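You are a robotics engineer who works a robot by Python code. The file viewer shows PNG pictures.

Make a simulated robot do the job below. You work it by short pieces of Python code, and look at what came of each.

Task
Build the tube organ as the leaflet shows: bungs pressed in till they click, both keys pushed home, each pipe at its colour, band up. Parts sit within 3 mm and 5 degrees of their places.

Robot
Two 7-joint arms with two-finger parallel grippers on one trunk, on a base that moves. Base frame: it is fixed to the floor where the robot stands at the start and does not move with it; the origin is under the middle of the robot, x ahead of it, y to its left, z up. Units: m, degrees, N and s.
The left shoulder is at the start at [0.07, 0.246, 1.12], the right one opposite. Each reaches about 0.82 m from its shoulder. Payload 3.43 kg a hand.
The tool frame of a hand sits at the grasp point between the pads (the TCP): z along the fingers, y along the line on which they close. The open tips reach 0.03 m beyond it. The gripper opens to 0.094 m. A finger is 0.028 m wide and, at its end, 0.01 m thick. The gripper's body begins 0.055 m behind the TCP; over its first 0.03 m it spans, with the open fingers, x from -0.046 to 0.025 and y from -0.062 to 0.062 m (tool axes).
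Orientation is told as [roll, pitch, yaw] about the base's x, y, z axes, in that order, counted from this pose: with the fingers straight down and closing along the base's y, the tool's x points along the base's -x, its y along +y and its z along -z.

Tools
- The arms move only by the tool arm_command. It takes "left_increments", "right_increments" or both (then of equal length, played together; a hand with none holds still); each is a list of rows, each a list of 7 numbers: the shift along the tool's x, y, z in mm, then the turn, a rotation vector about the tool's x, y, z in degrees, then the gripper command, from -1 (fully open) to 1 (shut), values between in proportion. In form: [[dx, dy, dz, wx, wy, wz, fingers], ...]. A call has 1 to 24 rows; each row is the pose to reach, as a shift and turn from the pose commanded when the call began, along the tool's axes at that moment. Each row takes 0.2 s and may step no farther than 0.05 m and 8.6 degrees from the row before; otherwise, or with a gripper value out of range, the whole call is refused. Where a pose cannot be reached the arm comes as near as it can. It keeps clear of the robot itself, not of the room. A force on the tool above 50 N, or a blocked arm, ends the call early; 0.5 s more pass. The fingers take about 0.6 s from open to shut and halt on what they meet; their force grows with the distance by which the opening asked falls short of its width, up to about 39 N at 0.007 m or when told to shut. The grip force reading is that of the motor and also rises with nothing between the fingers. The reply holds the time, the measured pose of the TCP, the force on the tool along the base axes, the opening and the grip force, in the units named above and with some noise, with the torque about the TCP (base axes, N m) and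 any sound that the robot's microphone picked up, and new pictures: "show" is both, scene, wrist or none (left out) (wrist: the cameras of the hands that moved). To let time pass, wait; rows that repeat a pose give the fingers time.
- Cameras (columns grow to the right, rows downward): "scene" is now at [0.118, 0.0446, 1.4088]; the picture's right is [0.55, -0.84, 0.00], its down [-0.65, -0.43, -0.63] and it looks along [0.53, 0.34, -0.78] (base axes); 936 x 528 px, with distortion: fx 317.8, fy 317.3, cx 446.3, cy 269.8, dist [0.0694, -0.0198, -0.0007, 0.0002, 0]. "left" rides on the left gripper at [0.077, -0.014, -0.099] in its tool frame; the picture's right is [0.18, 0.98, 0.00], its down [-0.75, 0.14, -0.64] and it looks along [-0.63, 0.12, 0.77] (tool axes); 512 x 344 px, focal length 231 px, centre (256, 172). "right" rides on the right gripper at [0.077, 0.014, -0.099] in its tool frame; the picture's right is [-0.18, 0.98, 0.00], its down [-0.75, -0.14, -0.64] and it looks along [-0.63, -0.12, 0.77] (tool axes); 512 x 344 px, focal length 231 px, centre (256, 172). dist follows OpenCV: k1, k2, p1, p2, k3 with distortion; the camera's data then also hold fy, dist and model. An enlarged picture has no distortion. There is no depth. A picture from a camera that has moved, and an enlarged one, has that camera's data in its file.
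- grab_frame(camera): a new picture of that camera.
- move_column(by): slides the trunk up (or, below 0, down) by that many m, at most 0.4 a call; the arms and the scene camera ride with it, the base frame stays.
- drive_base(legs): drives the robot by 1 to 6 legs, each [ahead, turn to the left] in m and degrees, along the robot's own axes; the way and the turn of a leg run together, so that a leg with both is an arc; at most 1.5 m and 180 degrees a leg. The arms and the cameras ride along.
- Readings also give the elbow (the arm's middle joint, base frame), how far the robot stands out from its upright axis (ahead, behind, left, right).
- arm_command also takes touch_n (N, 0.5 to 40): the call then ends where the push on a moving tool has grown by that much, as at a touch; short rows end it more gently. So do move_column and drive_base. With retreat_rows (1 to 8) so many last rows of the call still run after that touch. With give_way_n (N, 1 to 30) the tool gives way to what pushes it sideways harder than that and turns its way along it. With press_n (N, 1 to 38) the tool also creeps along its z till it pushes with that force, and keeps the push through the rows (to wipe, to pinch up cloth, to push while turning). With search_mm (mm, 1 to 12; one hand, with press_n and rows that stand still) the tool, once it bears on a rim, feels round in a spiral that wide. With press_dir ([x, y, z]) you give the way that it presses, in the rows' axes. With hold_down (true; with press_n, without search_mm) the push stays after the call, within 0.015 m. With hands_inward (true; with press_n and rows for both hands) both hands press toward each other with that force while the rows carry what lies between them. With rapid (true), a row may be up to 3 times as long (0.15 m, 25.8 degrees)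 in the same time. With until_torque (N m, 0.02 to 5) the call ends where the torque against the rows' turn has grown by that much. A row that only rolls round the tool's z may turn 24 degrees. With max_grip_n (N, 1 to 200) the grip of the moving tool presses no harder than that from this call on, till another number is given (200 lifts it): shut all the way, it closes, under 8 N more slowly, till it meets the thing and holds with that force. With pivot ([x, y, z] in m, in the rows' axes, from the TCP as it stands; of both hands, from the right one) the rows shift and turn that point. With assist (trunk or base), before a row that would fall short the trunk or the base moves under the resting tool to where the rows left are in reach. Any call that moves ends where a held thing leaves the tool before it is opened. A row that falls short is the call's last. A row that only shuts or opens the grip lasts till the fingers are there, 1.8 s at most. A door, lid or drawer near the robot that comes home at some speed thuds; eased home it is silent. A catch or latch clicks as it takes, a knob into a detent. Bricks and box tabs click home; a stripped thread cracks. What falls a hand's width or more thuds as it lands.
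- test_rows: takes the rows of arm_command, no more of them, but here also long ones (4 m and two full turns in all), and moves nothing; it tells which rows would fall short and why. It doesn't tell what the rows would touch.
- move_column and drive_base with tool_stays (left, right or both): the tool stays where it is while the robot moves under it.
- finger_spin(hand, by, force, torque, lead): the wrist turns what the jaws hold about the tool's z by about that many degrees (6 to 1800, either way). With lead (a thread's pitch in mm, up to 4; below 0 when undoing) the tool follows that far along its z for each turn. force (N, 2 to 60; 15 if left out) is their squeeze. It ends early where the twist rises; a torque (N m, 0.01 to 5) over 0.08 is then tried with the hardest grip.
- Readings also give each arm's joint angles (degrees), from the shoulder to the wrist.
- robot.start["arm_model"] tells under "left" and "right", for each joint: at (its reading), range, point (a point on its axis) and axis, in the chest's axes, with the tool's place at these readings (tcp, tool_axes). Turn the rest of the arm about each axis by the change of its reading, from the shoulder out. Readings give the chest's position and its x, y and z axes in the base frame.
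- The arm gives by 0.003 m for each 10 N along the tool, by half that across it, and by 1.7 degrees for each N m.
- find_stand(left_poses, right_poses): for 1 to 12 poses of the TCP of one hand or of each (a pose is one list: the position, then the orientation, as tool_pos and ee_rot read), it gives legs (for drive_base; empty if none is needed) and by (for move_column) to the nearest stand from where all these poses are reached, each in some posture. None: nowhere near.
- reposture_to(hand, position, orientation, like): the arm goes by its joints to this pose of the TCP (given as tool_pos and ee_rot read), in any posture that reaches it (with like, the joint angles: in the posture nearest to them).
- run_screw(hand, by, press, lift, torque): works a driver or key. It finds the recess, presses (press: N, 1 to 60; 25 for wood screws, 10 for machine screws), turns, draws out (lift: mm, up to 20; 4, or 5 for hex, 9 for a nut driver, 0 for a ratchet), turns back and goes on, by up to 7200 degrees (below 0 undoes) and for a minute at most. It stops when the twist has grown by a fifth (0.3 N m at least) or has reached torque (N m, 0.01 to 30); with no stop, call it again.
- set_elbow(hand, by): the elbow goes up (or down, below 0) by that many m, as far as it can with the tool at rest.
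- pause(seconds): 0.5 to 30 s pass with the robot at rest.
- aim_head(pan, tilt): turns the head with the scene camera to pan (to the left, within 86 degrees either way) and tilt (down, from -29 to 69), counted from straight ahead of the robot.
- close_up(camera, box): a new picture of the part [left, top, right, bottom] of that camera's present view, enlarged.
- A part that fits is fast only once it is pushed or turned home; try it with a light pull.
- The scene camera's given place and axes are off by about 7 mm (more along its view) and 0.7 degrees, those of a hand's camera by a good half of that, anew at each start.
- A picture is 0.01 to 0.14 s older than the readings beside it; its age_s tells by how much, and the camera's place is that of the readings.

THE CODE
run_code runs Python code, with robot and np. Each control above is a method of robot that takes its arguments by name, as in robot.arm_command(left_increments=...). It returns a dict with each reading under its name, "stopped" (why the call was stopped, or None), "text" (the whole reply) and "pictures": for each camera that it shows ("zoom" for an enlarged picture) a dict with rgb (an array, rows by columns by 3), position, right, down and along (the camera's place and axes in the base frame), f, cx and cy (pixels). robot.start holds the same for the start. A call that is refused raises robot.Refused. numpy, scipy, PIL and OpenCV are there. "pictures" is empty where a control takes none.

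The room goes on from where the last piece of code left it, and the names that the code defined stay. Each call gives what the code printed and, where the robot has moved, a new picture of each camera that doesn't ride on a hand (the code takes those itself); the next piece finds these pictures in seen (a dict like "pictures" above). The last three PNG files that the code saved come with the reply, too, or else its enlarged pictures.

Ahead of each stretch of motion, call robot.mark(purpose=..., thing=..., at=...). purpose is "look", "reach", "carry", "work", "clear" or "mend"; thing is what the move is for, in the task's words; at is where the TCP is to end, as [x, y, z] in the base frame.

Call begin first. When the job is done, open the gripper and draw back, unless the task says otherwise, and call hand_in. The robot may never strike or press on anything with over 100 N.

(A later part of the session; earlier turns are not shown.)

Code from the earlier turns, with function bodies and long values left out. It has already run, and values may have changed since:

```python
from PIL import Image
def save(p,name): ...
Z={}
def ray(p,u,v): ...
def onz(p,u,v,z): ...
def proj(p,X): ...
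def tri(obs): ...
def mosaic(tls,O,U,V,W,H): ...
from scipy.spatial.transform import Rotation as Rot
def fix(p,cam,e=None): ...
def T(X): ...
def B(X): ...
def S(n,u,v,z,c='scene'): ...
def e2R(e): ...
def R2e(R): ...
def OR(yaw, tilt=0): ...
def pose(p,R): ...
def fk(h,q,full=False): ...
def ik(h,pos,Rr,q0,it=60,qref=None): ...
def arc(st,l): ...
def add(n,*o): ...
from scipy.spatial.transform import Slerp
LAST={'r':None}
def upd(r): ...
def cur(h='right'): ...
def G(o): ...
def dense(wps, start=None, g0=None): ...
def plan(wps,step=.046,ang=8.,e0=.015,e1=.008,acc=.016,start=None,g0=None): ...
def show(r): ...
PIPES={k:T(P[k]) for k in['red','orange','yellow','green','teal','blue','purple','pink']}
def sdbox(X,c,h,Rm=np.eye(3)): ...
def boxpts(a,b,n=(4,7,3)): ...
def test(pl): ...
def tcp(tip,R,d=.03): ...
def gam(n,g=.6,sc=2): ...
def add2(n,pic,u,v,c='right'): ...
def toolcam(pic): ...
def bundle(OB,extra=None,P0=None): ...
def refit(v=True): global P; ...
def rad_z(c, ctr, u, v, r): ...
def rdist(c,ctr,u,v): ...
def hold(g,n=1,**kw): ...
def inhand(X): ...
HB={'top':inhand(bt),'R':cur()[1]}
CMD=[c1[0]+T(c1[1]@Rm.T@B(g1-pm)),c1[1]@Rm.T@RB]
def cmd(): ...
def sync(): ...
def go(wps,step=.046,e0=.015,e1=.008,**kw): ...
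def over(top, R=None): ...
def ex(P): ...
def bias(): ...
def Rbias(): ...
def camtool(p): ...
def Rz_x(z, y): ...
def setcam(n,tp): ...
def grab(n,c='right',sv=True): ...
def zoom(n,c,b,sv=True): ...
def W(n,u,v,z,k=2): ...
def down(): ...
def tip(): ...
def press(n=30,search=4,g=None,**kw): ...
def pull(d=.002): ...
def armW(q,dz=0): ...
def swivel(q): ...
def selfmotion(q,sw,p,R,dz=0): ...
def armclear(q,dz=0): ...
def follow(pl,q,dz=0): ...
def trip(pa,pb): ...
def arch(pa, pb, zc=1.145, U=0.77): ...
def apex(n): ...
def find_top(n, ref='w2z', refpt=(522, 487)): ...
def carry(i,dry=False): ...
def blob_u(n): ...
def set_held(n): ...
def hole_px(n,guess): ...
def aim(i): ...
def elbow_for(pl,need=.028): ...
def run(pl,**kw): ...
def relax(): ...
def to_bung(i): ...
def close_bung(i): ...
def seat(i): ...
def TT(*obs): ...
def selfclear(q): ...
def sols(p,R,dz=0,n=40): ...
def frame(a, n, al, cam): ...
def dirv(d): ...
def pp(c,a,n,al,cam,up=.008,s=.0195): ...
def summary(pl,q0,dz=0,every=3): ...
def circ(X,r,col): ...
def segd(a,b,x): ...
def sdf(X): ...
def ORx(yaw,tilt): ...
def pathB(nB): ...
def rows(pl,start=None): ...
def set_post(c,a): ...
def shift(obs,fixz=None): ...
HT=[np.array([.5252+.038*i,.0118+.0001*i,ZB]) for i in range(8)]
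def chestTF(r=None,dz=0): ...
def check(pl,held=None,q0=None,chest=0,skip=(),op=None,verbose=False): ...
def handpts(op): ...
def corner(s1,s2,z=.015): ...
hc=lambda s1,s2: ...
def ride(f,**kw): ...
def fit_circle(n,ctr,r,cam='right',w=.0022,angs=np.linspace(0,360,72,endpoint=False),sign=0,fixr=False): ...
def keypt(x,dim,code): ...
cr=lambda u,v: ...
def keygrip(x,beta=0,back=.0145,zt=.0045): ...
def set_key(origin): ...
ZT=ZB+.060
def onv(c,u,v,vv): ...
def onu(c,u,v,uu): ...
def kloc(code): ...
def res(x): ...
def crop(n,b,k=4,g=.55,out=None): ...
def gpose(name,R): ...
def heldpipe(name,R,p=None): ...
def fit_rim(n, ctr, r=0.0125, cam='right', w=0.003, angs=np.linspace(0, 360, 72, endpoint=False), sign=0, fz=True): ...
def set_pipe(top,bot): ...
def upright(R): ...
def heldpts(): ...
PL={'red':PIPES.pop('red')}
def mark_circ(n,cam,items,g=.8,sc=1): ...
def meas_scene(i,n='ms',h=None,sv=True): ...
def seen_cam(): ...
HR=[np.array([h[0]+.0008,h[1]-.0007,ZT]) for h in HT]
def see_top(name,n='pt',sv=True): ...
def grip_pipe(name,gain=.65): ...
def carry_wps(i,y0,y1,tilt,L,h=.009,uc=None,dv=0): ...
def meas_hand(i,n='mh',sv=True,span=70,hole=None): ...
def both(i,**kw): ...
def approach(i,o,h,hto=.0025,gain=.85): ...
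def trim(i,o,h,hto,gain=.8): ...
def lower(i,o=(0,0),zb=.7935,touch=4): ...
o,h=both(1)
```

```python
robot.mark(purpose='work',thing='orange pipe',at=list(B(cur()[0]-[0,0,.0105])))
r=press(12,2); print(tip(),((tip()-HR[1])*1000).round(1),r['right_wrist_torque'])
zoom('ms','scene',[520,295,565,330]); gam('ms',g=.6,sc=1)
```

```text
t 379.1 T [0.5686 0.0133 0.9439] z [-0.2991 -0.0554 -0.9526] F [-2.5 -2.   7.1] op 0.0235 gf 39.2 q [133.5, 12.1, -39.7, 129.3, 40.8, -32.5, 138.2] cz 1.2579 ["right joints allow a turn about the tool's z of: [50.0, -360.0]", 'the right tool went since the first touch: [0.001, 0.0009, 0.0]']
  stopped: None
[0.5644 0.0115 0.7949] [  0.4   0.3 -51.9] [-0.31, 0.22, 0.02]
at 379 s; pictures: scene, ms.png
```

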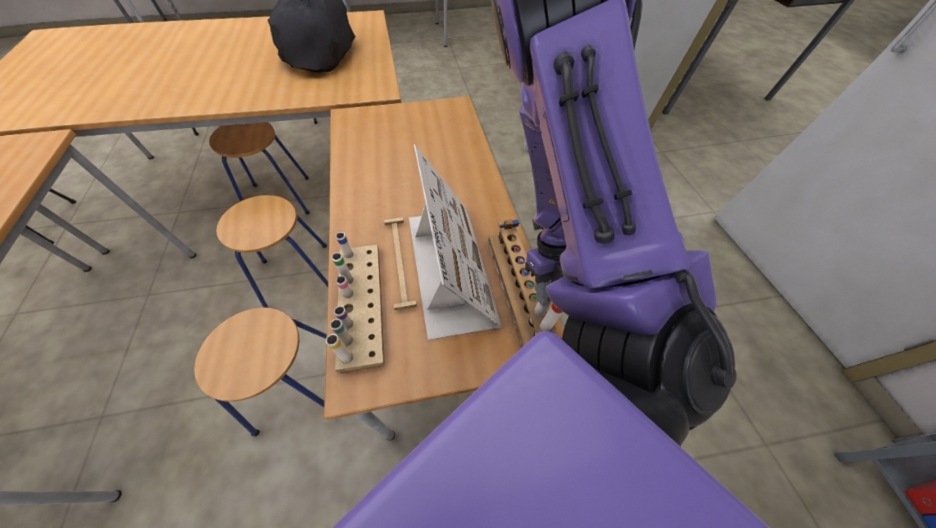

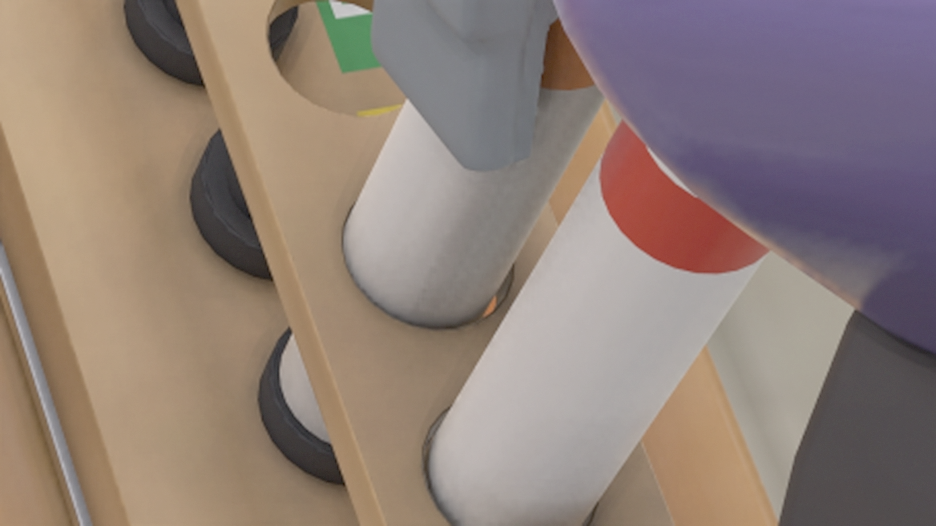

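```python
PIPES['orange*']=np.array([HT[1][0],HT[1][1],.949])
relax(); t0,Rc=cmd(); t0=t0+[0,0,.001]; g=G(.044)
Rp=OR(0,8); gp=gpose('yellow',Rp)
wps=[(t0+[.003,0,.065],Rc,g,.03),(np.array([.635,.12,1.095]),OR(-120,14),None,.06),(np.array([.62,.29,1.10]),OR(-65,10),None,.06),(gp+[0,-.01,.10],OR(-6,8),None,.05),(gp+[0,0,.03],Rp,None,.01),(gp,Rp,None)]
pl=[(t0,Rc,g)]*2+plan(wps,start=(t0,Rc),g0=g,e0=.012,e1=.006,ang=8.5); check(pl); qe=summary(pl,LAST['r']['right_joint angles'],every=3); print(test(pl))
H=heldpipe('yellow',Rp); bot=H[:10].mean(0); Rh=OR(153,8); hv=HR[2]+[0,0,.01]-T(Rh@bot)
zc=1.054+(hv[2]-ZT-.01)
wps=[(gp+[0,0,.07],Rp,None,.035),(np.array([.61,.35,zc-.015]),OR(50,8),None,.07),(np.array([.655,.235,zc+.018]),OR(85,8),None,.06),(np.array([.635,.085,zc-.07]),OR(130,8),None,.06),(hv+[0,0,.045],Rh,None,.025),(hv,Rh,None)]
pl2=plan(wps,start=(gp,Rp),g0=1.,ang=8.5); check(pl2,held=H,q0=qe,op=.025,skip=('yellow',)); q2=summary(pl2,qe,every=3)
```

```text
27 rows; close: {'yellow': (0.01, 26), 'teal': (0.025, 26), 'red*': (0.016, 1), 'orange*': (0.009, 2)} d 0.304 0.449 ikerr 0.0004 qend [125. -23.  22. 100. -29. -25. 100.] maxdq 13.0
0 [0.5689 0.0138 0.9449] [133.  12. -40. 129.  41. -33. 138.] sw -23 leaf 0.177 self 0.101 e 0.0
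3 [0.573  0.0166 1.    ] [141.   4. -44. 133.  40. -43. 143.] sw -25 leaf 0.203 self 0.085 e 0.0
6 [0.6015 0.0637 1.0499] [150.  -8. -37. 133.  35. -49. 138.] sw -24 leaf 0.192 self 0.062 e 0.0
9 [0.6265 0.12   1.0853] [158. -15. -27. 131.  30. -52. 130.] sw -22 leaf 0.193 self 0.054 e 0.0
12 [0.6286 0.1929 1.0971] [163. -17. -13. 130.  27. -51. 121.] sw -20 leaf 0.193 self 0.035 e 0.0
15 [0.6201 0.2699 1.0959] [166. -17.   0. 127.  23. -48. 110.] sw -17 leaf 0.2 self 0.023 e 0.0
18 [0.5989 0.3473 1.0668] [161. -19.  12. 122.  17. -41.  99.] sw -13 leaf 0.198 self 0.027 e 0.0
21 [0.5711 0.4228 1.0231] [152. -22.  21. 115.  10. -35.  88.] sw -9 leaf 0.202 self 0.021 e 0.0
24 [0.5553 0.4736 0.9419] [134. -23.  23. 104. -17. -27.  92.] sw 2 leaf 0.191 self 0.0 e 0.0
26 [0.5553 0.4755 0.8984] [125. -23.  22. 100. -29. -25. 100.] sw 6 leaf 0.175 self 0.001 e 0.0
every row is in reach
23 rows; close: {'leaf': (0.029, 12), 'table': (0.025, 0), 'teal': (0.017, 2), 'orange*': (0.014, 21), 'rail': (0.01, 22)} d 0.306 0.441 ikerr 0.0002 qend [ 144.  146.   48.  131.  -45. -164.  -51.] maxdq 15.0
0 [0.5553 0.4755 0.9202] [128. -21.  24. 102. -28. -27. 100.] sw 7 leaf 0.183 self 0.004 e 0.0
3 [0.571  0.4394 1.0273] [144.  -3.  30. 115. -31. -37.  86.] sw 15 leaf 0.205 self 0.054 e 0.0
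6 [0.5979 0.3777 1.1273] [156.  23.  31. 123. -32. -56.  60.] sw 32 leaf 0.249 self 0.122 e 0.0
9 [0.6273 0.3058 1.1854] [165.  46.  28. 124. -30. -76.  34.] sw 51 leaf 0.286 self 0.168 e 0.0
12 [0.6491 0.2258 1.1932] [ 170.   72.   27.  125.  -32. -103.   16.] sw 79 leaf 0.291 self 0.205 e 0.0
15 [0.6428 0.1437 1.1528] [ 167.  106.   35.  130.  -25. -145.   11.] sw 112 leaf 0.27 self 0.211 e 0.0
18 [0.6252 0.0633 1.0934] [ 146.  124.   53.  132.  -20. -164.  -13.] sw 121 leaf 0.259 self 0.193 e 0.0
21 [0.6035 0.0105 1.0063] [ 142.  143.   50.  132.  -40. -164.  -48.] sw 127 leaf 0.234 self 0.157 e 0.0
22 [0.6035 0.0105 0.9912] [ 144.  146.   48.  131.  -45. -164.  -51.] sw 130 leaf 0.226 self 0.15 e 0.0
at 379 s; pictures: scene
```

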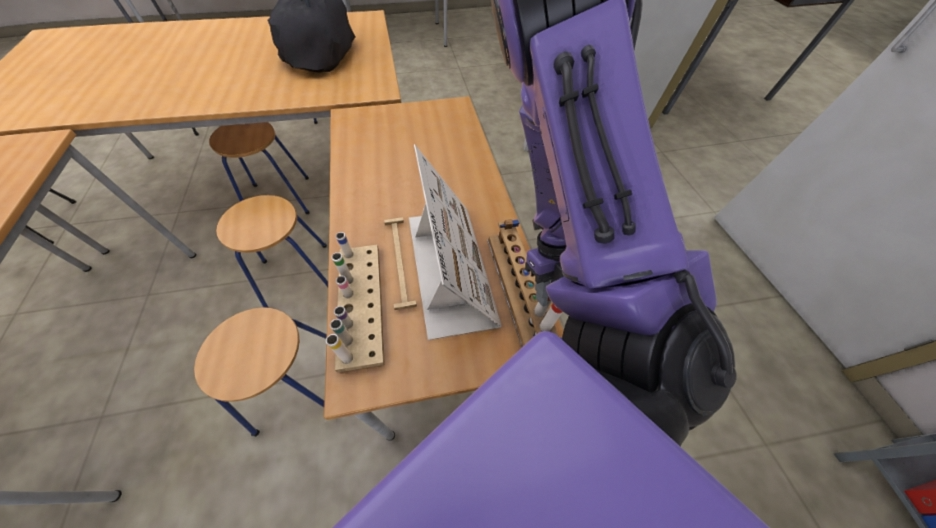

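```python
Rp=OR(8,-8); gp=gpose('yellow',Rp)
wps=[(t0+[.003,0,.065],Rc,g,.03),(np.array([.635,.12,1.095]),OR(-120,11),None,.06),(np.array([.62,.29,1.10]),OR(-60,2),None,.06),(gp+[0,-.01,.10],OR(2,-7),None,.05),(gp+[0,0,.03],Rp,None,.01),(gp,Rp,None)]
pl=[(t0,Rc,g)]*2+plan(wps,start=(t0,Rc),g0=g,e0=.012,e1=.006,ang=8.5); check(pl); qe=summary(pl,LAST['r']['right_joint angles'],every=3); print(test(pl))
H=heldpipe('yellow',Rp); bot=H[:10].mean(0); Rh=OR(8,-8); hv=HR[2]+[0,0,.01]-T(Rh@bot)
wps=[(gp+[0,0,.07],Rp,None,.035),(np.array([.61,.35,zc-.015]),Rp,None,.07),(np.array([.655,.235,zc+.018]),Rp,None,.06),(np.array([.635,.085,zc-.07]),Rp,None,.06),(hv+[0,0,.045],Rh,None,.025),(hv,Rh,None)]
pl2=plan(wps,start=(gp,Rp),g0=1.,ang=8.5); check(pl2,held=H,q0=qe,op=.025,skip=('yellow',)); q2=summary(pl2,qe,every=2)
```

```text
28 rows; close: {'yellow': (0.01, 27), 'teal': (0.022, 27), 'red*': (0.016, 1), 'orange*': (0.009, 2)} d 0.302 0.478 ikerr 0.0 qend [119. -15.  20.  92.   0. -38.  63.] maxdq 8.0
0 [0.5689 0.0138 0.9449] [133.  12. -40. 129.  41. -33. 138.] sw -23 leaf 0.177 self 0.101 e 0.0
3 [0.5731 0.0167 1.0003] [141.   4. -44. 133.  40. -43. 143.] sw -25 leaf 0.203 self 0.085 e 0.0
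6 [0.6016 0.0637 1.0499] [151.  -7. -37. 134.  35. -48. 137.] sw -23 leaf 0.195 self 0.065 e 0.0
9 [0.6265 0.1199 1.0853] [159. -13. -27. 133.  30. -50. 128.] sw -20 leaf 0.198 self 0.06 e 0.0
12 [0.6291 0.1865 1.097 ] [165. -13. -15. 131.  27. -49. 116.] sw -16 leaf 0.197 self 0.051 e 0.0
15 [0.6222 0.2574 1.0974] [167. -10.  -3. 129.  23. -46. 105.] sw -10 leaf 0.198 self 0.055 e 0.0
18 [0.6061 0.3294 1.0768] [161.  -7.   8. 124.  17. -43.  93.] sw -4 leaf 0.193 self 0.066 e 0.0
21 [0.5812 0.4011 1.0358] [149.  -8.  18. 114.  11. -42.  81.] sw 3 leaf 0.19 self 0.049 e 0.0
24 [0.5601 0.4638 0.9847] [134. -11.  24. 102.   4. -43.  68.] sw 10 leaf 0.201 self 0.03 e 0.0
27 [0.5587 0.4757 0.8984] [119. -15.  20.  92.   0. -38.  63.] sw 12 leaf 0.168 self 0.024 e 0.0
every row is in reach
19 rows; close: {'leaf': (0.03, 10), 'table': (0.025, 0), 'teal': (0.017, 2), 'orange*': (0.014, 18), 'rail': (0.01, 18)} d 0.304 0.471 ikerr 0.0443 qend [154.  19. -43. 132.  10. -28. -20.] maxdq 39.0
0 [0.5587 0.4757 0.92  ] [122. -14.  21.  94.   1. -40.  64.] sw 11 leaf 0.178 self 0.023 e 0.0
2 [0.5657 0.4585 0.9964] [135.  -8.  24. 102.   3. -46.  65.] sw 11 leaf 0.205 self 0.036 e 0.0
4 [0.584  0.4136 1.0696] [147.   1.  23. 109.   5. -55.  64.] sw 13 leaf 0.226 self 0.066 e 0.0
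6 [0.6031 0.3668 1.1413] [159.   9.  19. 113.   7. -67.  63.] sw 15 leaf 0.265 self 0.096 e 0.0
8 [0.63   0.2988 1.1879] [168.  17.  11. 114.   6. -77.  60.] sw 19 leaf 0.291 self 0.12 e 0.0
10 [0.6497 0.2153 1.1904] [170.  36.   5. 119.  -9. -86.  67.] sw 37 leaf 0.249 self 0.157 e 0.038
12 [0.6421 0.1382 1.1496] [170.  -5. -27. 126.  28. -66.   7.] sw -9 leaf 0.262 self 0.078 e 0.002
14 [0.627  0.0688 1.0984] [167.   2. -37. 131.  20. -52.  -6.] sw -6 leaf 0.247 self 0.1 e 0.0
16 [0.6054 0.0155 1.035 ] [161.  13. -45. 133.  12. -37. -17.] sw -5 leaf 0.235 self 0.119 e 0.0
18 [0.6037 0.0115 0.9912] [154.  19. -43. 132.  10. -28. -20.] sw -5 leaf 0.212 self 0.128 e 0.0
at 379 s; pictures: scene
```

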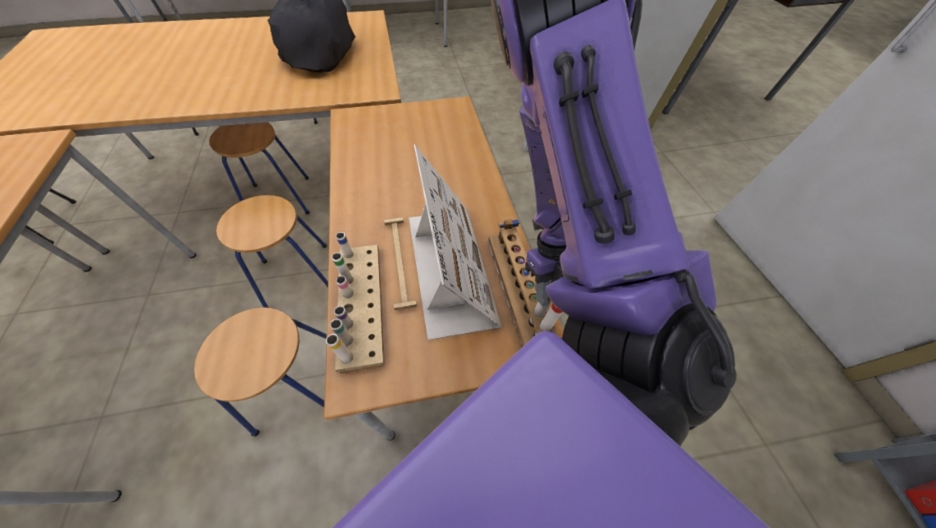

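```python
CMD[0][:]=CMD[0]  # synced after the press
robot.mark(purpose='clear',thing='orange pipe',at=list(B(t0+[.003,0,.065])))
r=run(pl[:5])
robot.mark(purpose='reach',thing='yellow pipe',at=list(B(gp)))
r=run(pl[5:])
c,c2=see_top('yellow')
```

```text
t 380.6 T [0.5783 0.0286 1.0188] z [-0.2688 -0.0806 -0.9598] F [-1.  -0.3  0.2] op 0.0434 gf 0.0 q [145.2, -0.6, -43.4, 134.5, 38.4, -43.8, 139.6] cz 1.2579 ["right joints allow a turn about the tool's z of: [50.0, -360.0]"]
   err mm [-2.6 -0.5 -2.7] deg [ 0.3 -0.5  0.9]
t 385.7 T [0.5517 0.4769 0.8995] z [-0.1312 -0.0171 -0.9912] F [ 0.7 -0.2  0. ] op 0.0434 gf 0.1 q [119.3, -13.7, 22.2, 93.4, -4.6, -37.0, 66.4] cz 1.2569 ["right joints allow a turn about the tool's z of: [40.0, -290.0]"]
   err mm [-6.9  1.1  1.1] deg [ 0.3 -0.4  0.9]
  top [0.5572 0.4775 0.9015] 0.06 at known height [0.5552 0.4774 0.9045] 0.33 in hand [-0.0052 -0.0001  0.0124]
at 386 s; pictures: scene, pt.png
```

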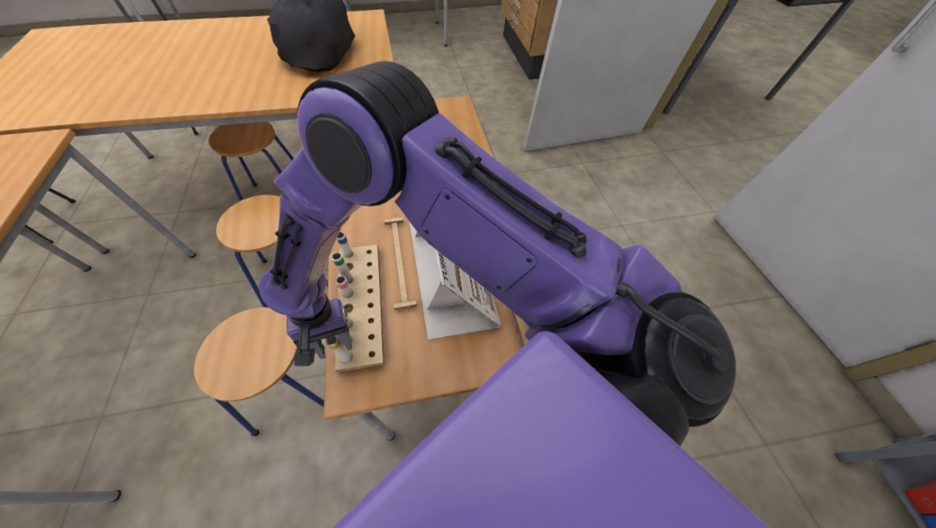

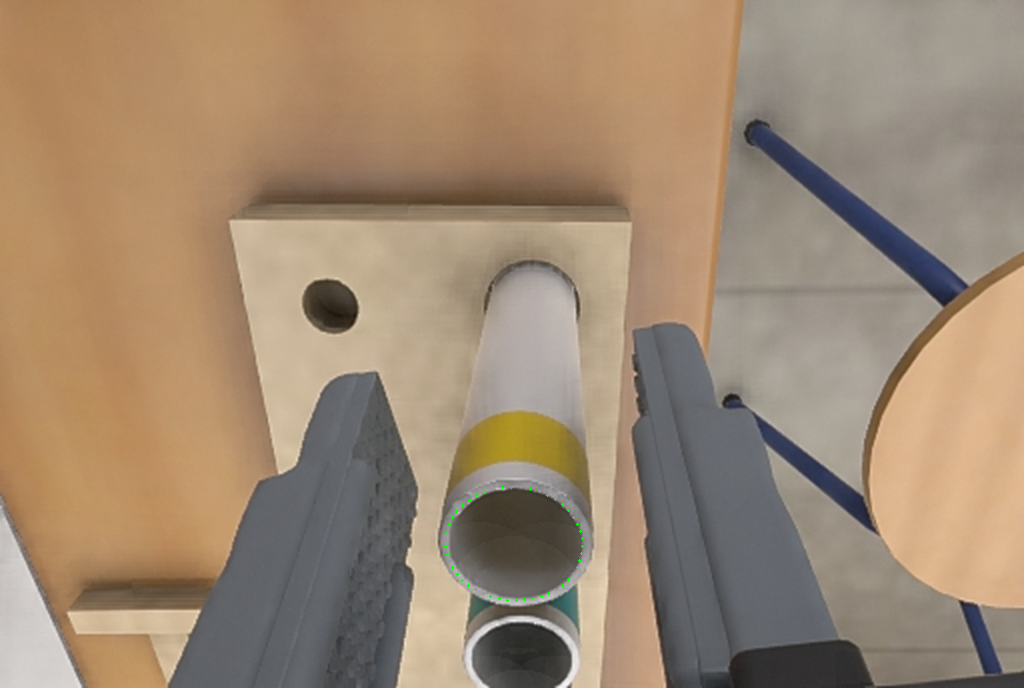

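```python
PIPES['yellow']=np.array([.5567,.4775,.9022]); sync()
for k,z in dict(green=.8947,teal=.8818,blue=.871,purple=.860,pink=.8545).items(): PIPES[k][2]=z
grip_pipe('yellow',gain=.9); c,c2=see_top('yellow')
def see_foot(name,n='pt',guess=None):
    cam=T(fix(Z[n],'right')['position']); t=np.r_[PIPES[name][:2] if guess is None else guess,.781]; a0=np.degrees(np.arctan2(*(cam-t)[[1,0]]))
    f=fit_circle(n,t,.0125,angs=a0+np.linspace(-75,75,40),fixr=True,w=.003,sign=-1); print('  foot',f); return f[0]
ft=see_foot('yellow'); mark_circ('pt','right',[(c,.0105,'lime'),(ft,.0125,'red')],sc=2)
```

```text
to go [ 6.5524  0.8465 -3.4055]
t 386.3 T [0.5577 0.4783 0.8972] z [-0.1312 -0.0171 -0.9912] F [0.3 0.6 0.5] op 0.0335 gf 0.1 q [118.5, -13.4, 21.8, 92.3, -4.6, -37.5, 66.0] cz 1.257 ["right joints allow a turn about the tool's z of: [40.0, -290.0]"]
   err mm [0.1 0.7 0.8] deg [0. 0. 0.]
t 386.9 T [0.5575 0.4776 0.8993] z [-0.1312 -0.0171 -0.9912] F [-0.1 -0.3  0.2] op 0.0239 gf 38.7 q [118.6, -13.3, 21.9, 92.3, -4.5, -37.6, 66.0] cz 1.257 ["right joints allow a turn about the tool's z of: [40.0, -290.0]"]
  top [0.5577 0.4783 0.9034] 0.14 at known height [0.5586 0.4783 0.9022] 0.29 in hand [-0.0033  0.0004  0.0148]
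  foot (array([0.5588, 0.4783, 0.781 ]), 0.0125, 0.00017262401256666095)
at 387 s; pictures: scene, pt.png
```

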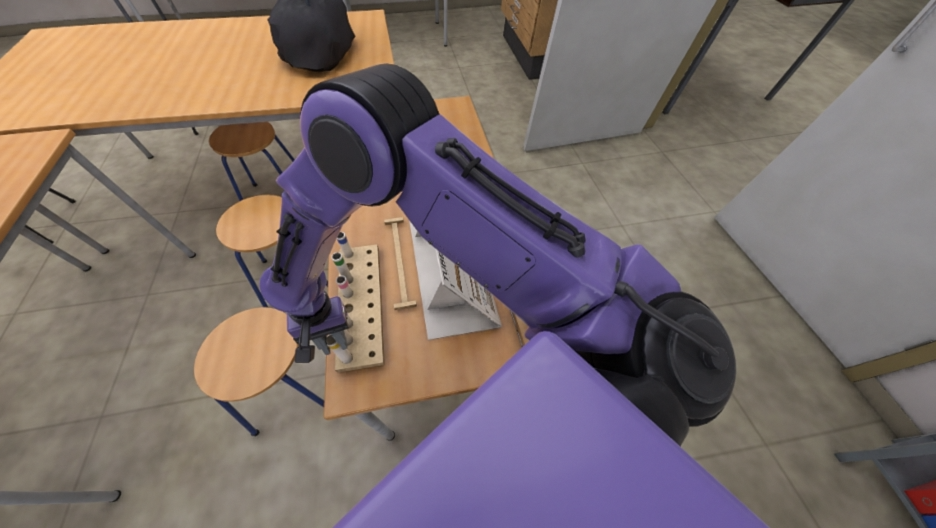

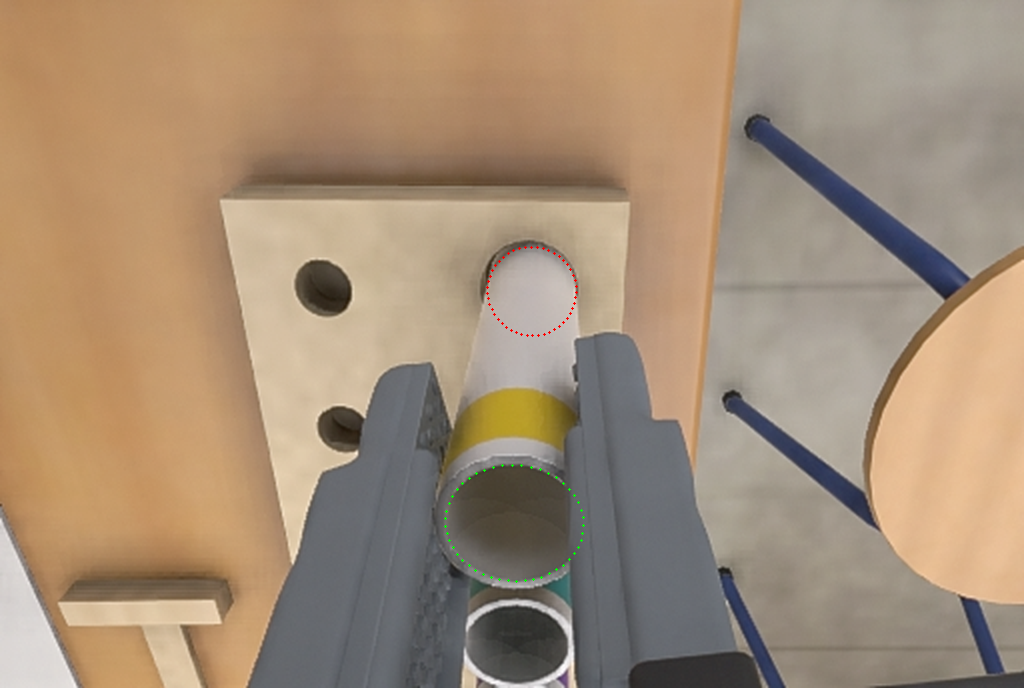

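```python
LEN=dict(yellow=.1384,green=.1307,teal=.1178,blue=.1068,purple=.096,pink=.0905)
set_pipe(c,[.5583,.4783,c[2]-LEN['yellow']]); PL['yellow']=PIPES.pop('yellow')
def carry2(i,y1,tilt,h=.010,uc=.70,y0=None):
    Rh=upright(OR(y1,tilt)); hv=over(HR[i]+[0,0,h],Rh); p0,Rc=cmd(); zc=1.026+.026+(hv[2]-ZT-h); sl=Slerp([0,1],Rot.from_matrix([Rc,Rh])); Y=lambda f:sl(f).as_matrix()
    return [(p0+[0,0,.075],Rc,None,.035),(np.array([(p0[0]*.45+uc*.55),.345,zc-.015]),Y(.33),None,.07),(np.array([uc,.235,zc+.018]),Y(.55),None,.06),(np.array([hv[0]*.55+uc*.45,.095,zc-.065]),Y(.85),None,.06),(hv+[0,0,.05],Rh,None,.025),(hv,Rh,None)],Rh,hv
wps,Rh,hv=carry2(2,10,-8,uc=.685)
pl=plan(wps,start=cmd(),e0=.008,e1=.004); check(pl,held=heldpts(),op=.025); summary(pl,LAST['r']['right_joint angles'],every=3); t=test(pl); print(t,len(pl))
if t.startswith('every'):
    robot.mark(purpose='carry',thing='yellow pipe',at=list(B(over(HR[2]*[1,1,0]+[0,0,.795],Rh))))
    r=run(pl); print((tip()-HR[2])*1000)
    meas_scene(2)
    zoom('y2','right',[170,30,330,140],sv=False); gam('y2',g=.8)
```

```text
19 rows; close: {'leaf': (0.028, 10), 'table': (0.017, 0), 'teal': (0.013, 2), 'orange*': (0.014, 17), 'rail': (0.01, 18)} d 0.301 0.472 ikerr 0.0289 qend [157.  21. -44. 133.   4. -28. -17.] maxdq 26.0
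0 [0.5576 0.4776 0.9124] [121. -13.  23.  93.  -4. -39.  67.] sw 14 leaf 0.174 self 0.026 e 0.0
3 [0.5761 0.4426 1.0242] [139.  -3.  25. 105.  -1. -50.  67.] sw 15 leaf 0.211 self 0.052 e 0.0
6 [0.6152 0.3686 1.1336] [156.  11.  20. 111.   2. -67.  65.] sw 18 leaf 0.259 self 0.098 e 0.0
9 [0.6689 0.2608 1.1938] [168.  24.   7. 111.   0. -81.  58.] sw 26 leaf 0.29 self 0.134 e 0.0
12 [0.6532 0.1378 1.1466] [170.  -1. -26. 124.  23. -65.   9.] sw -5 leaf 0.259 self 0.093 e 0.002
15 [0.6126 0.0353 1.0645] [167.   9. -42. 134.  10. -44. -10.] sw -2 leaf 0.241 self 0.115 e 0.0
18 [0.6017 0.0106 0.9911] [157.  21. -44. 133.   4. -28. -17.] sw -2 leaf 0.212 self 0.132 e 0.0
every row is in reach 19
t 391.4 T [0.6015 0.0095 0.9972] z [-0.122  -0.0201 -0.9923] F [-0.1 -0.6 12.3] op 0.0233 gf 39.3 q [133.3, 136.4, 50.3, 132.4, -55.5, -145.4, 82.4] cz 1.2578 ["right joints allow a turn about the tool's z of: [100.0, -260.0]"]
   err mm [-0.2 -1.1  6.1] deg [-0.  -0.7  0.1]
[ 1.5161 -1.1265 16.1183]
  scene: hole [0.6016 0.0113 0.8468] 0.09 pipe [0.6042 0.0107 0.8629] 0.74 off mm [ 2.6 -0.5 16.1] slope [ 0.47 -0.4 ]
at 391 s; pictures: scene, ms.png, y2.png
```

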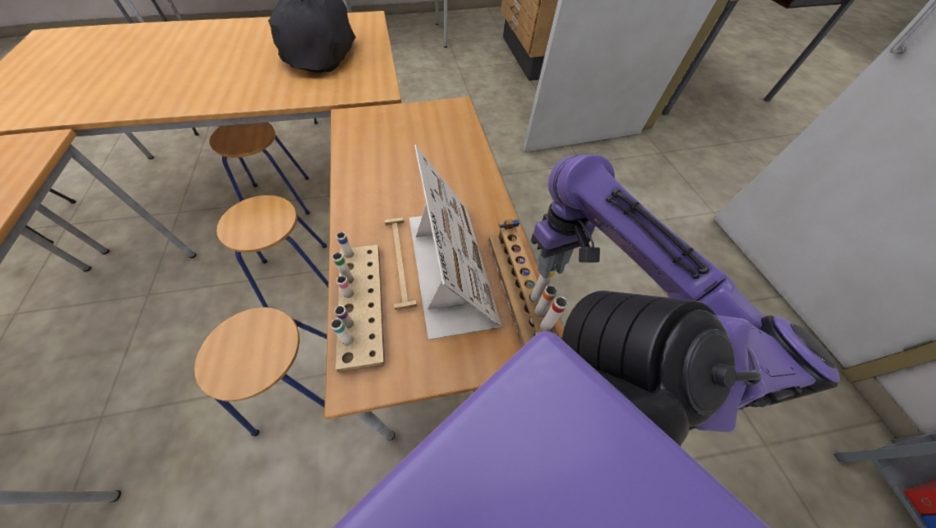

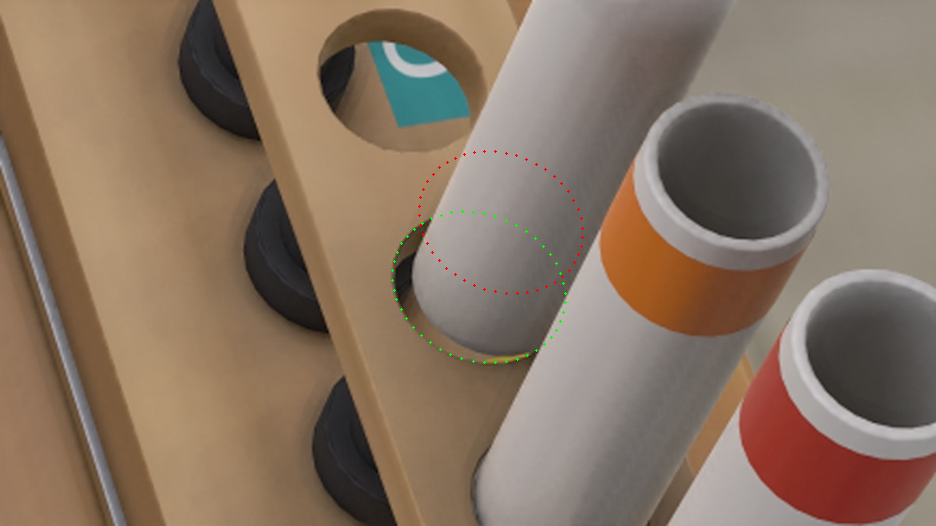

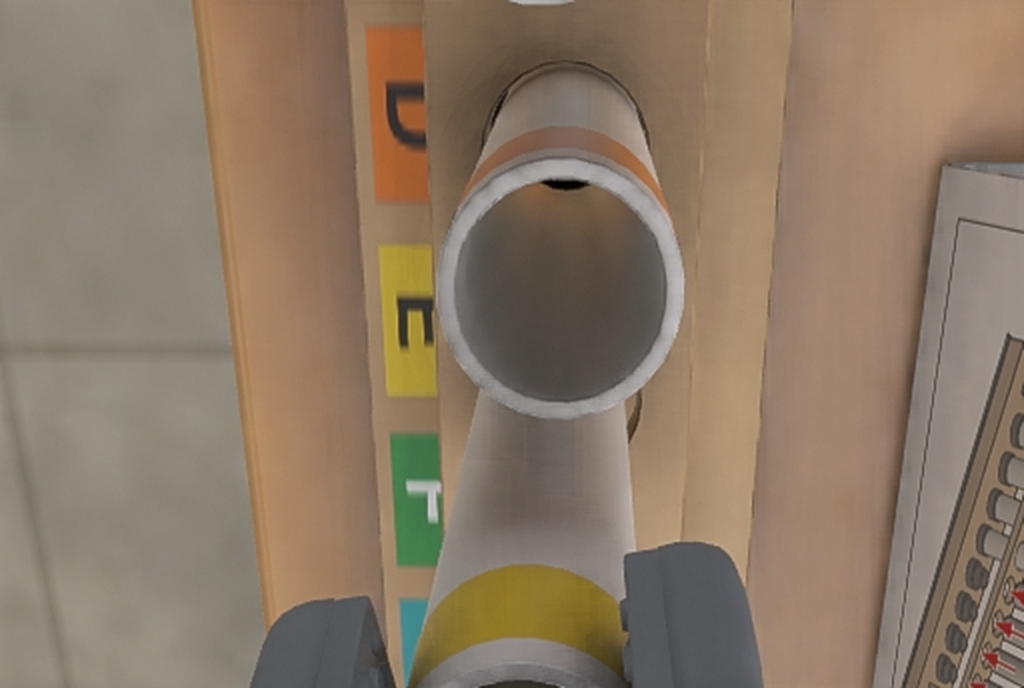

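```python
print(r['text'])
im0=Z['pt']['rgb'].copy()
zoom('y3','right',[150,20,350,220],sv=False); 
Image.fromarray(np.hstack([(255*(im0/255.)**.8).astype(np.uint8),(255*(Z['y3']['rgb']/255.)**.8).astype(np.uint8)])).resize((1536,516),Image.LANCZOS).save('y3.png')
grab('y4'); gam('y4')
zoom('y5','scene',[500,130,860,420])
q=np.array(r['right_joint angles']); print(armW(q),swivel(q)); Cp,Ca=chestTF(); print(T(Ca@fk('right',q)[0]+Cp))
```

```text
time_s: 391.4
left_tool_pos: [0.0614, 0.8934, 1.1688]
left_ee_rot: [-0.1, -0.1, 40.6]
left_force: [-0.3, -0.4, 0.5]
left_wrist_torque: [-0.02, -0.01, 0.0]
left_opening: 0.0939
left_gripper_force: 0.1
left_joint angles: [164.4, -3.9, -44.3, 118.3, 34.0, -63.5, -35.5]
left_elbow: [0.0704, 0.6055, 1.5309]
right_tool_pos: [0.59, 0.1174, 0.9972]
right_ee_rot: [0.1, 7.1, 20.5]
right_force: [0.0, -0.6, 12.3]
right_wrist_torque: [-0.16, -0.1, -0.01]
right_opening: 0.0233
right_gripper_force: 39.3
right_joint angles: [133.3, 136.4, 50.3, 132.4, -55.5, -145.4, 82.4]
right_elbow: [0.3601, -0.0849, 1.1088]
right joints allow a turn about the tool's z of: [100.0, -260.0]
trunk travel left (down, up): [-0.838, 0.002]
robot x, y, heading: [0.1063, 0.3048, 40.5]
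stands out: [0.407, 0.272, 0.536, 0.541]
chest position: [0.1033, 0.3068, 1.2578]
chest axes: [[0.7596, 0.6504, 0.001], [-0.6504, 0.7596, -0.0021], [-0.0021, 0.001, 1.0]]
head pan, tilt: [-39.9, 57.0]
[[ 0.3063  0.1653  1.2583]
 [ 0.3411  0.1055  1.2584]
 [ 0.3318  0.0307  1.2153]
 [ 0.3395 -0.146   1.1119]
 [ 0.4432 -0.1093  1.127 ]
 [ 0.6263  0.0117  1.1865]
 [ 0.6198  0.0106  1.1319]] 117.47727174566012
[0.6034 0.0079 0.9979]
at 391 s; pictures: y3.png, y4.png, y5.png
```

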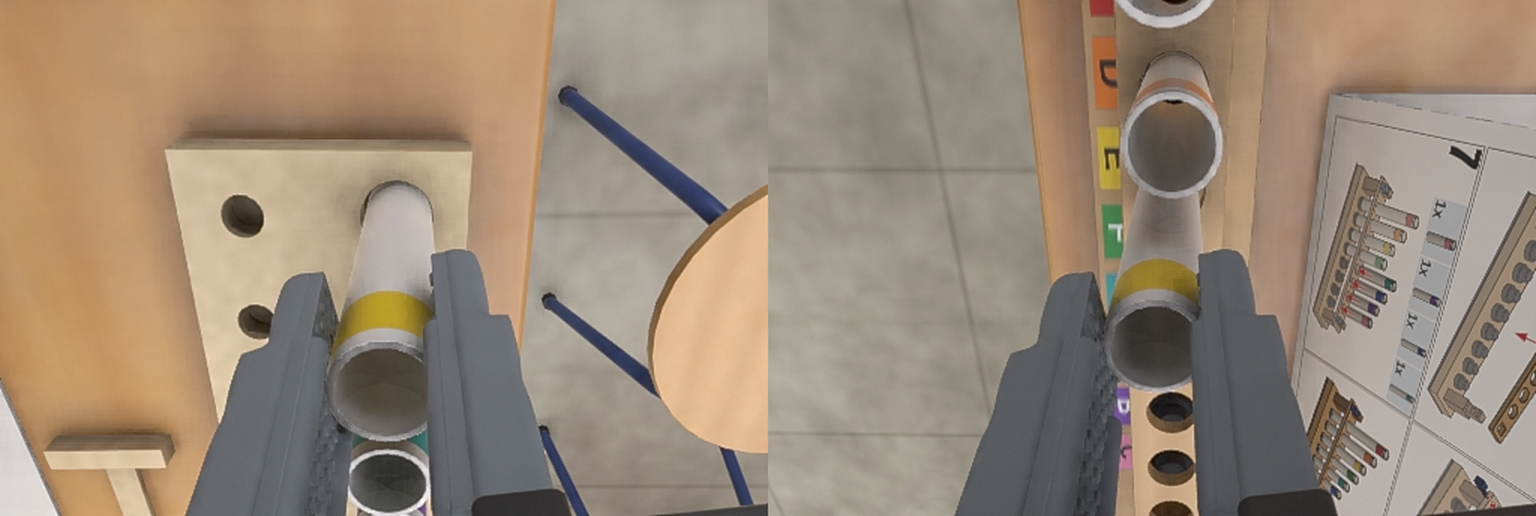

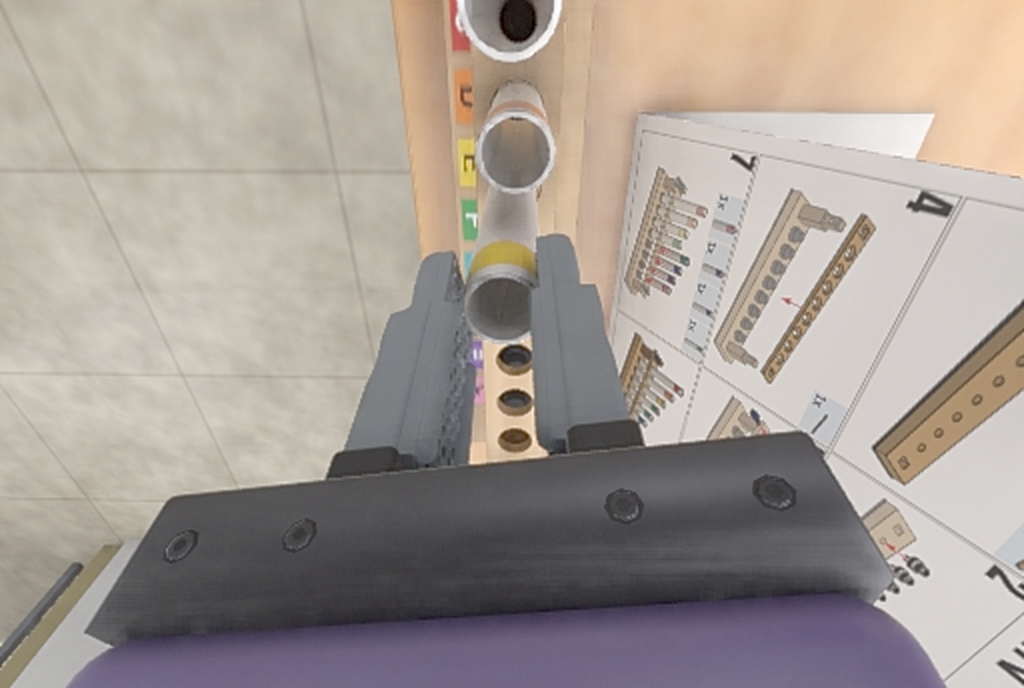

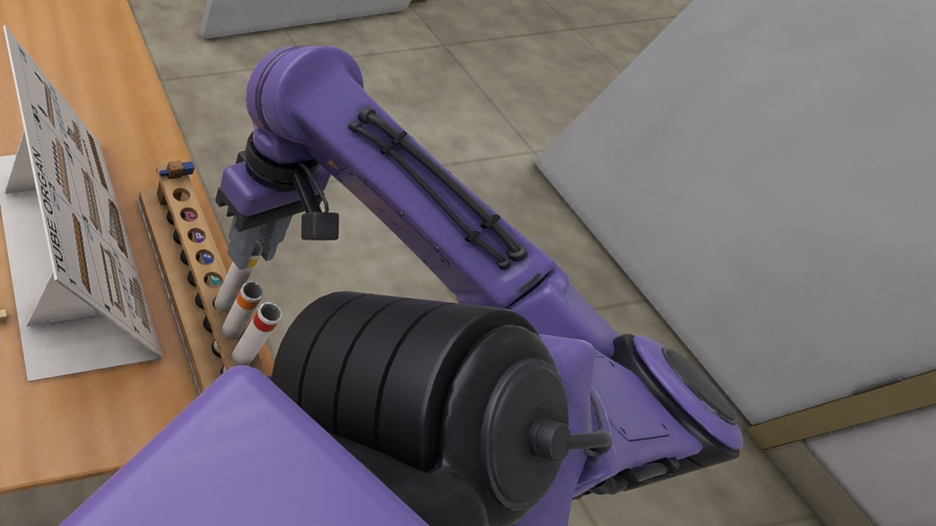

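```python
zoom('s3','scene',[315,225,395,295],sv=False)
d=np.abs(Z['s3']['rgb'].astype(int)-Z['s2']['rgb'].astype(int)).clip(0,80)*3; Image.fromarray(d.astype(np.uint8)).save('diff.png')
zoom('s4','scene',[315,300,395,380])
for k in['teal','purple']: print(k,PIPES[k],fit_circle('s4',PIPES[k],.0105,cam='scene',sign=1,w=.004,fixr=True))
p,R=cur(); g0=p+T(R@(HB['ptop']+[0,0,.015]))
c,e=fit_rim('y3',g0,r=.0105,sign=1,w=.0035); print(c,e,inhand(c),HB['ptop'])
a,b=meas_scene(2,h=0.)
```

```text
teal [0.602  0.4748 0.8818] (array([0.5999, 0.4766, 0.8818]), 0.0105, 0.00011655020214604642)
purple [0.6452 0.4738 0.86  ] (array([0.6435, 0.4755, 0.86  ]), 0.0105, 0.00012904892241123733)
[0.6012 0.01   0.9835] 7.948393068172264e-05 [-0.0014  0.0005  0.0136] [ 0.0002  0.0006 -0.0041]
  scene: hole [0.6016 0.0113 0.8468] 0.1 pipe [0.6011 0.0091 0.8468] 0.59 off mm [-0.5 -2.2  0. ] slope [ 0.47 -0.4 ]
at 391 s; pictures: diff.png, s4.png, ms.png
```

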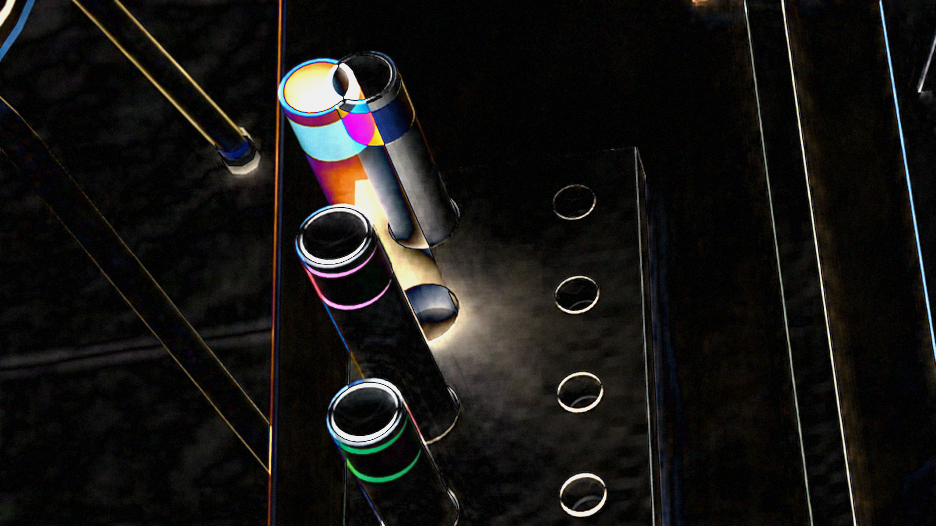

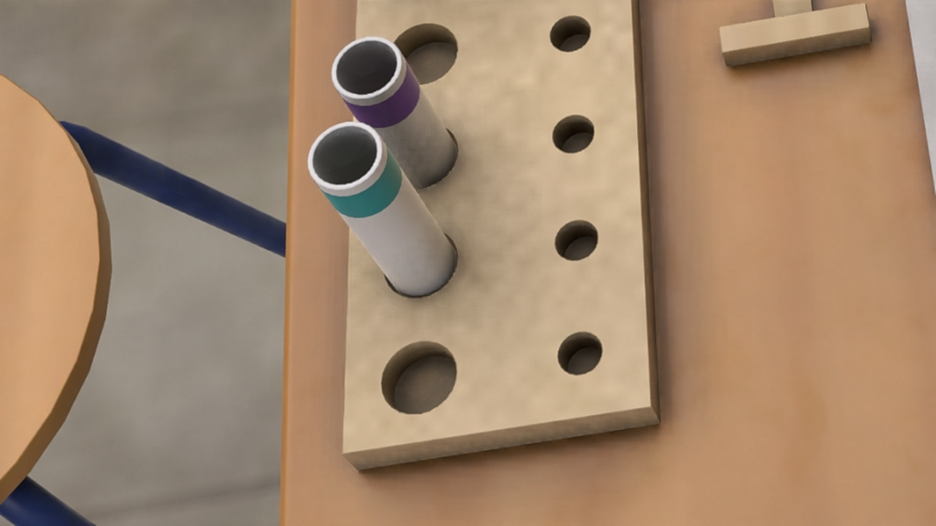

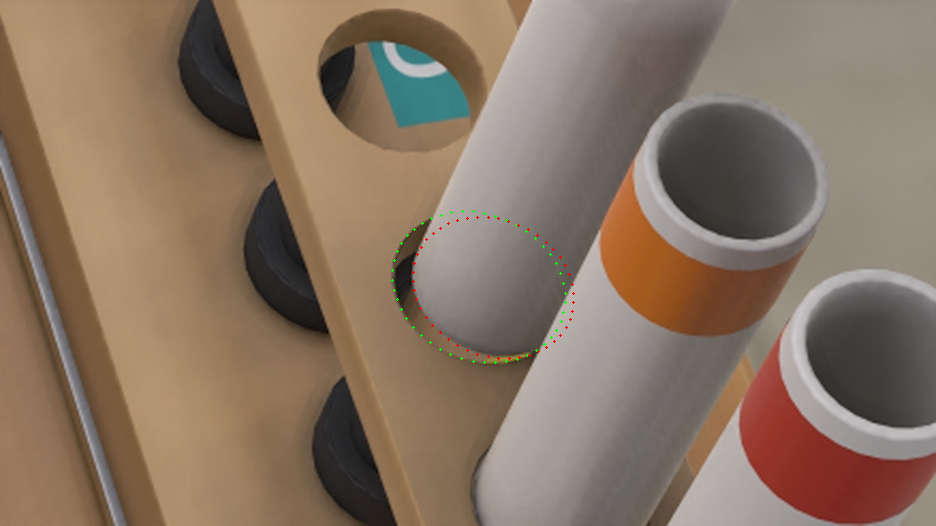

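```python
HB['ptop']=inhand(c); HB['top']=inhand(HR[2]+[.0001,-.0022,0])
robot.mark(purpose='mend',thing='yellow pipe',at=list(B(cur()[0]+[0,.002,.002])))
t0,Rc=cmd()
r=run([(t0+[0,0,.005],Rc,1.),(t0+[0,.0007,.008],Rc,1.),(t0+[0,.0012,.0082],Rc,1.)]); print(((tip()-HR[2])*1000).round(1))
HOLE={2:a}
def meas_s(i,n='ms',h=None,w=.002,span=(-85,45)):
    c0=seen_cam(); uv=proj(c0,B(HR[i]+[0,0,.004])); zoom(n,'scene',[int(uv[0]-21),int(uv[1]-12),int(uv[0]+21),int(uv[1]+12)],sv=False)
    cam=T(fix(Z[n],'scene')['position']); a0=np.degrees(np.arctan2(*(cam-HR[i])[[1,0]])); t=tip()
    if h is not None: t[2]=ZT+h
    im=Z[n]['rgb'].astype(float); Z[n+'b']=dict(Z[n]); Z[n+'b']['rgb']=np.repeat((im[...,2]+2*(im[...,2]-im[...,0]))[...,None],3,2)
    bs=fit_circle(n+'b',t,.0125,cam='scene',angs=a0+np.linspace(*span,40),fixr=True,w=.003,sign=-1)
    hh=fit_circle(n,HOLE.get(i,HR[i]),.0134,cam='scene',angs=a0+np.linspace(*span,40),fixr=True,w=.0009 if i in HOLE else .002)
    mark_circ(n,'scene',[(hh[0],.0134,'lime'),(bs[0],.0125,'red')])
    print('  scene: hole',hh[0],round(hh[2]*1e3,2),'pipe',bs[0],round(bs[2]*1e3,2),'off mm',((bs[0]-hh[0])*1000).round(1))
    return hh[0],bs[0]
a,b=meas_s(2)
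zoom('y2','right',[170,30,330,140],sv=False); gam('y2',g=.8)
```

```text
t 392.4 T [0.6024 0.0105 0.9995] z [-0.1314 -0.0162 -0.9912] F [ 0.2 -0.1 -0.9] op 0.0233 gf 38.8 q [128.6, 133.5, 52.7, 132.7, -56.0, -139.7, 80.1] cz 1.2588 ["right joints allow a turn about the tool's z of: [100.0, -260.0]"]
   err mm [ 0.7 -1.4  0.2] deg [ 0.2 -0.2 -0. ]
[-0.4 -0.7  2.3]
  scene: hole [0.6017 0.0113 0.8468] 0.09 pipe [0.5994 0.0104 0.8491] 0.01 off mm [-2.3 -0.9  2.3]
at 392 s; pictures: scene, ms.png, y2.png
```

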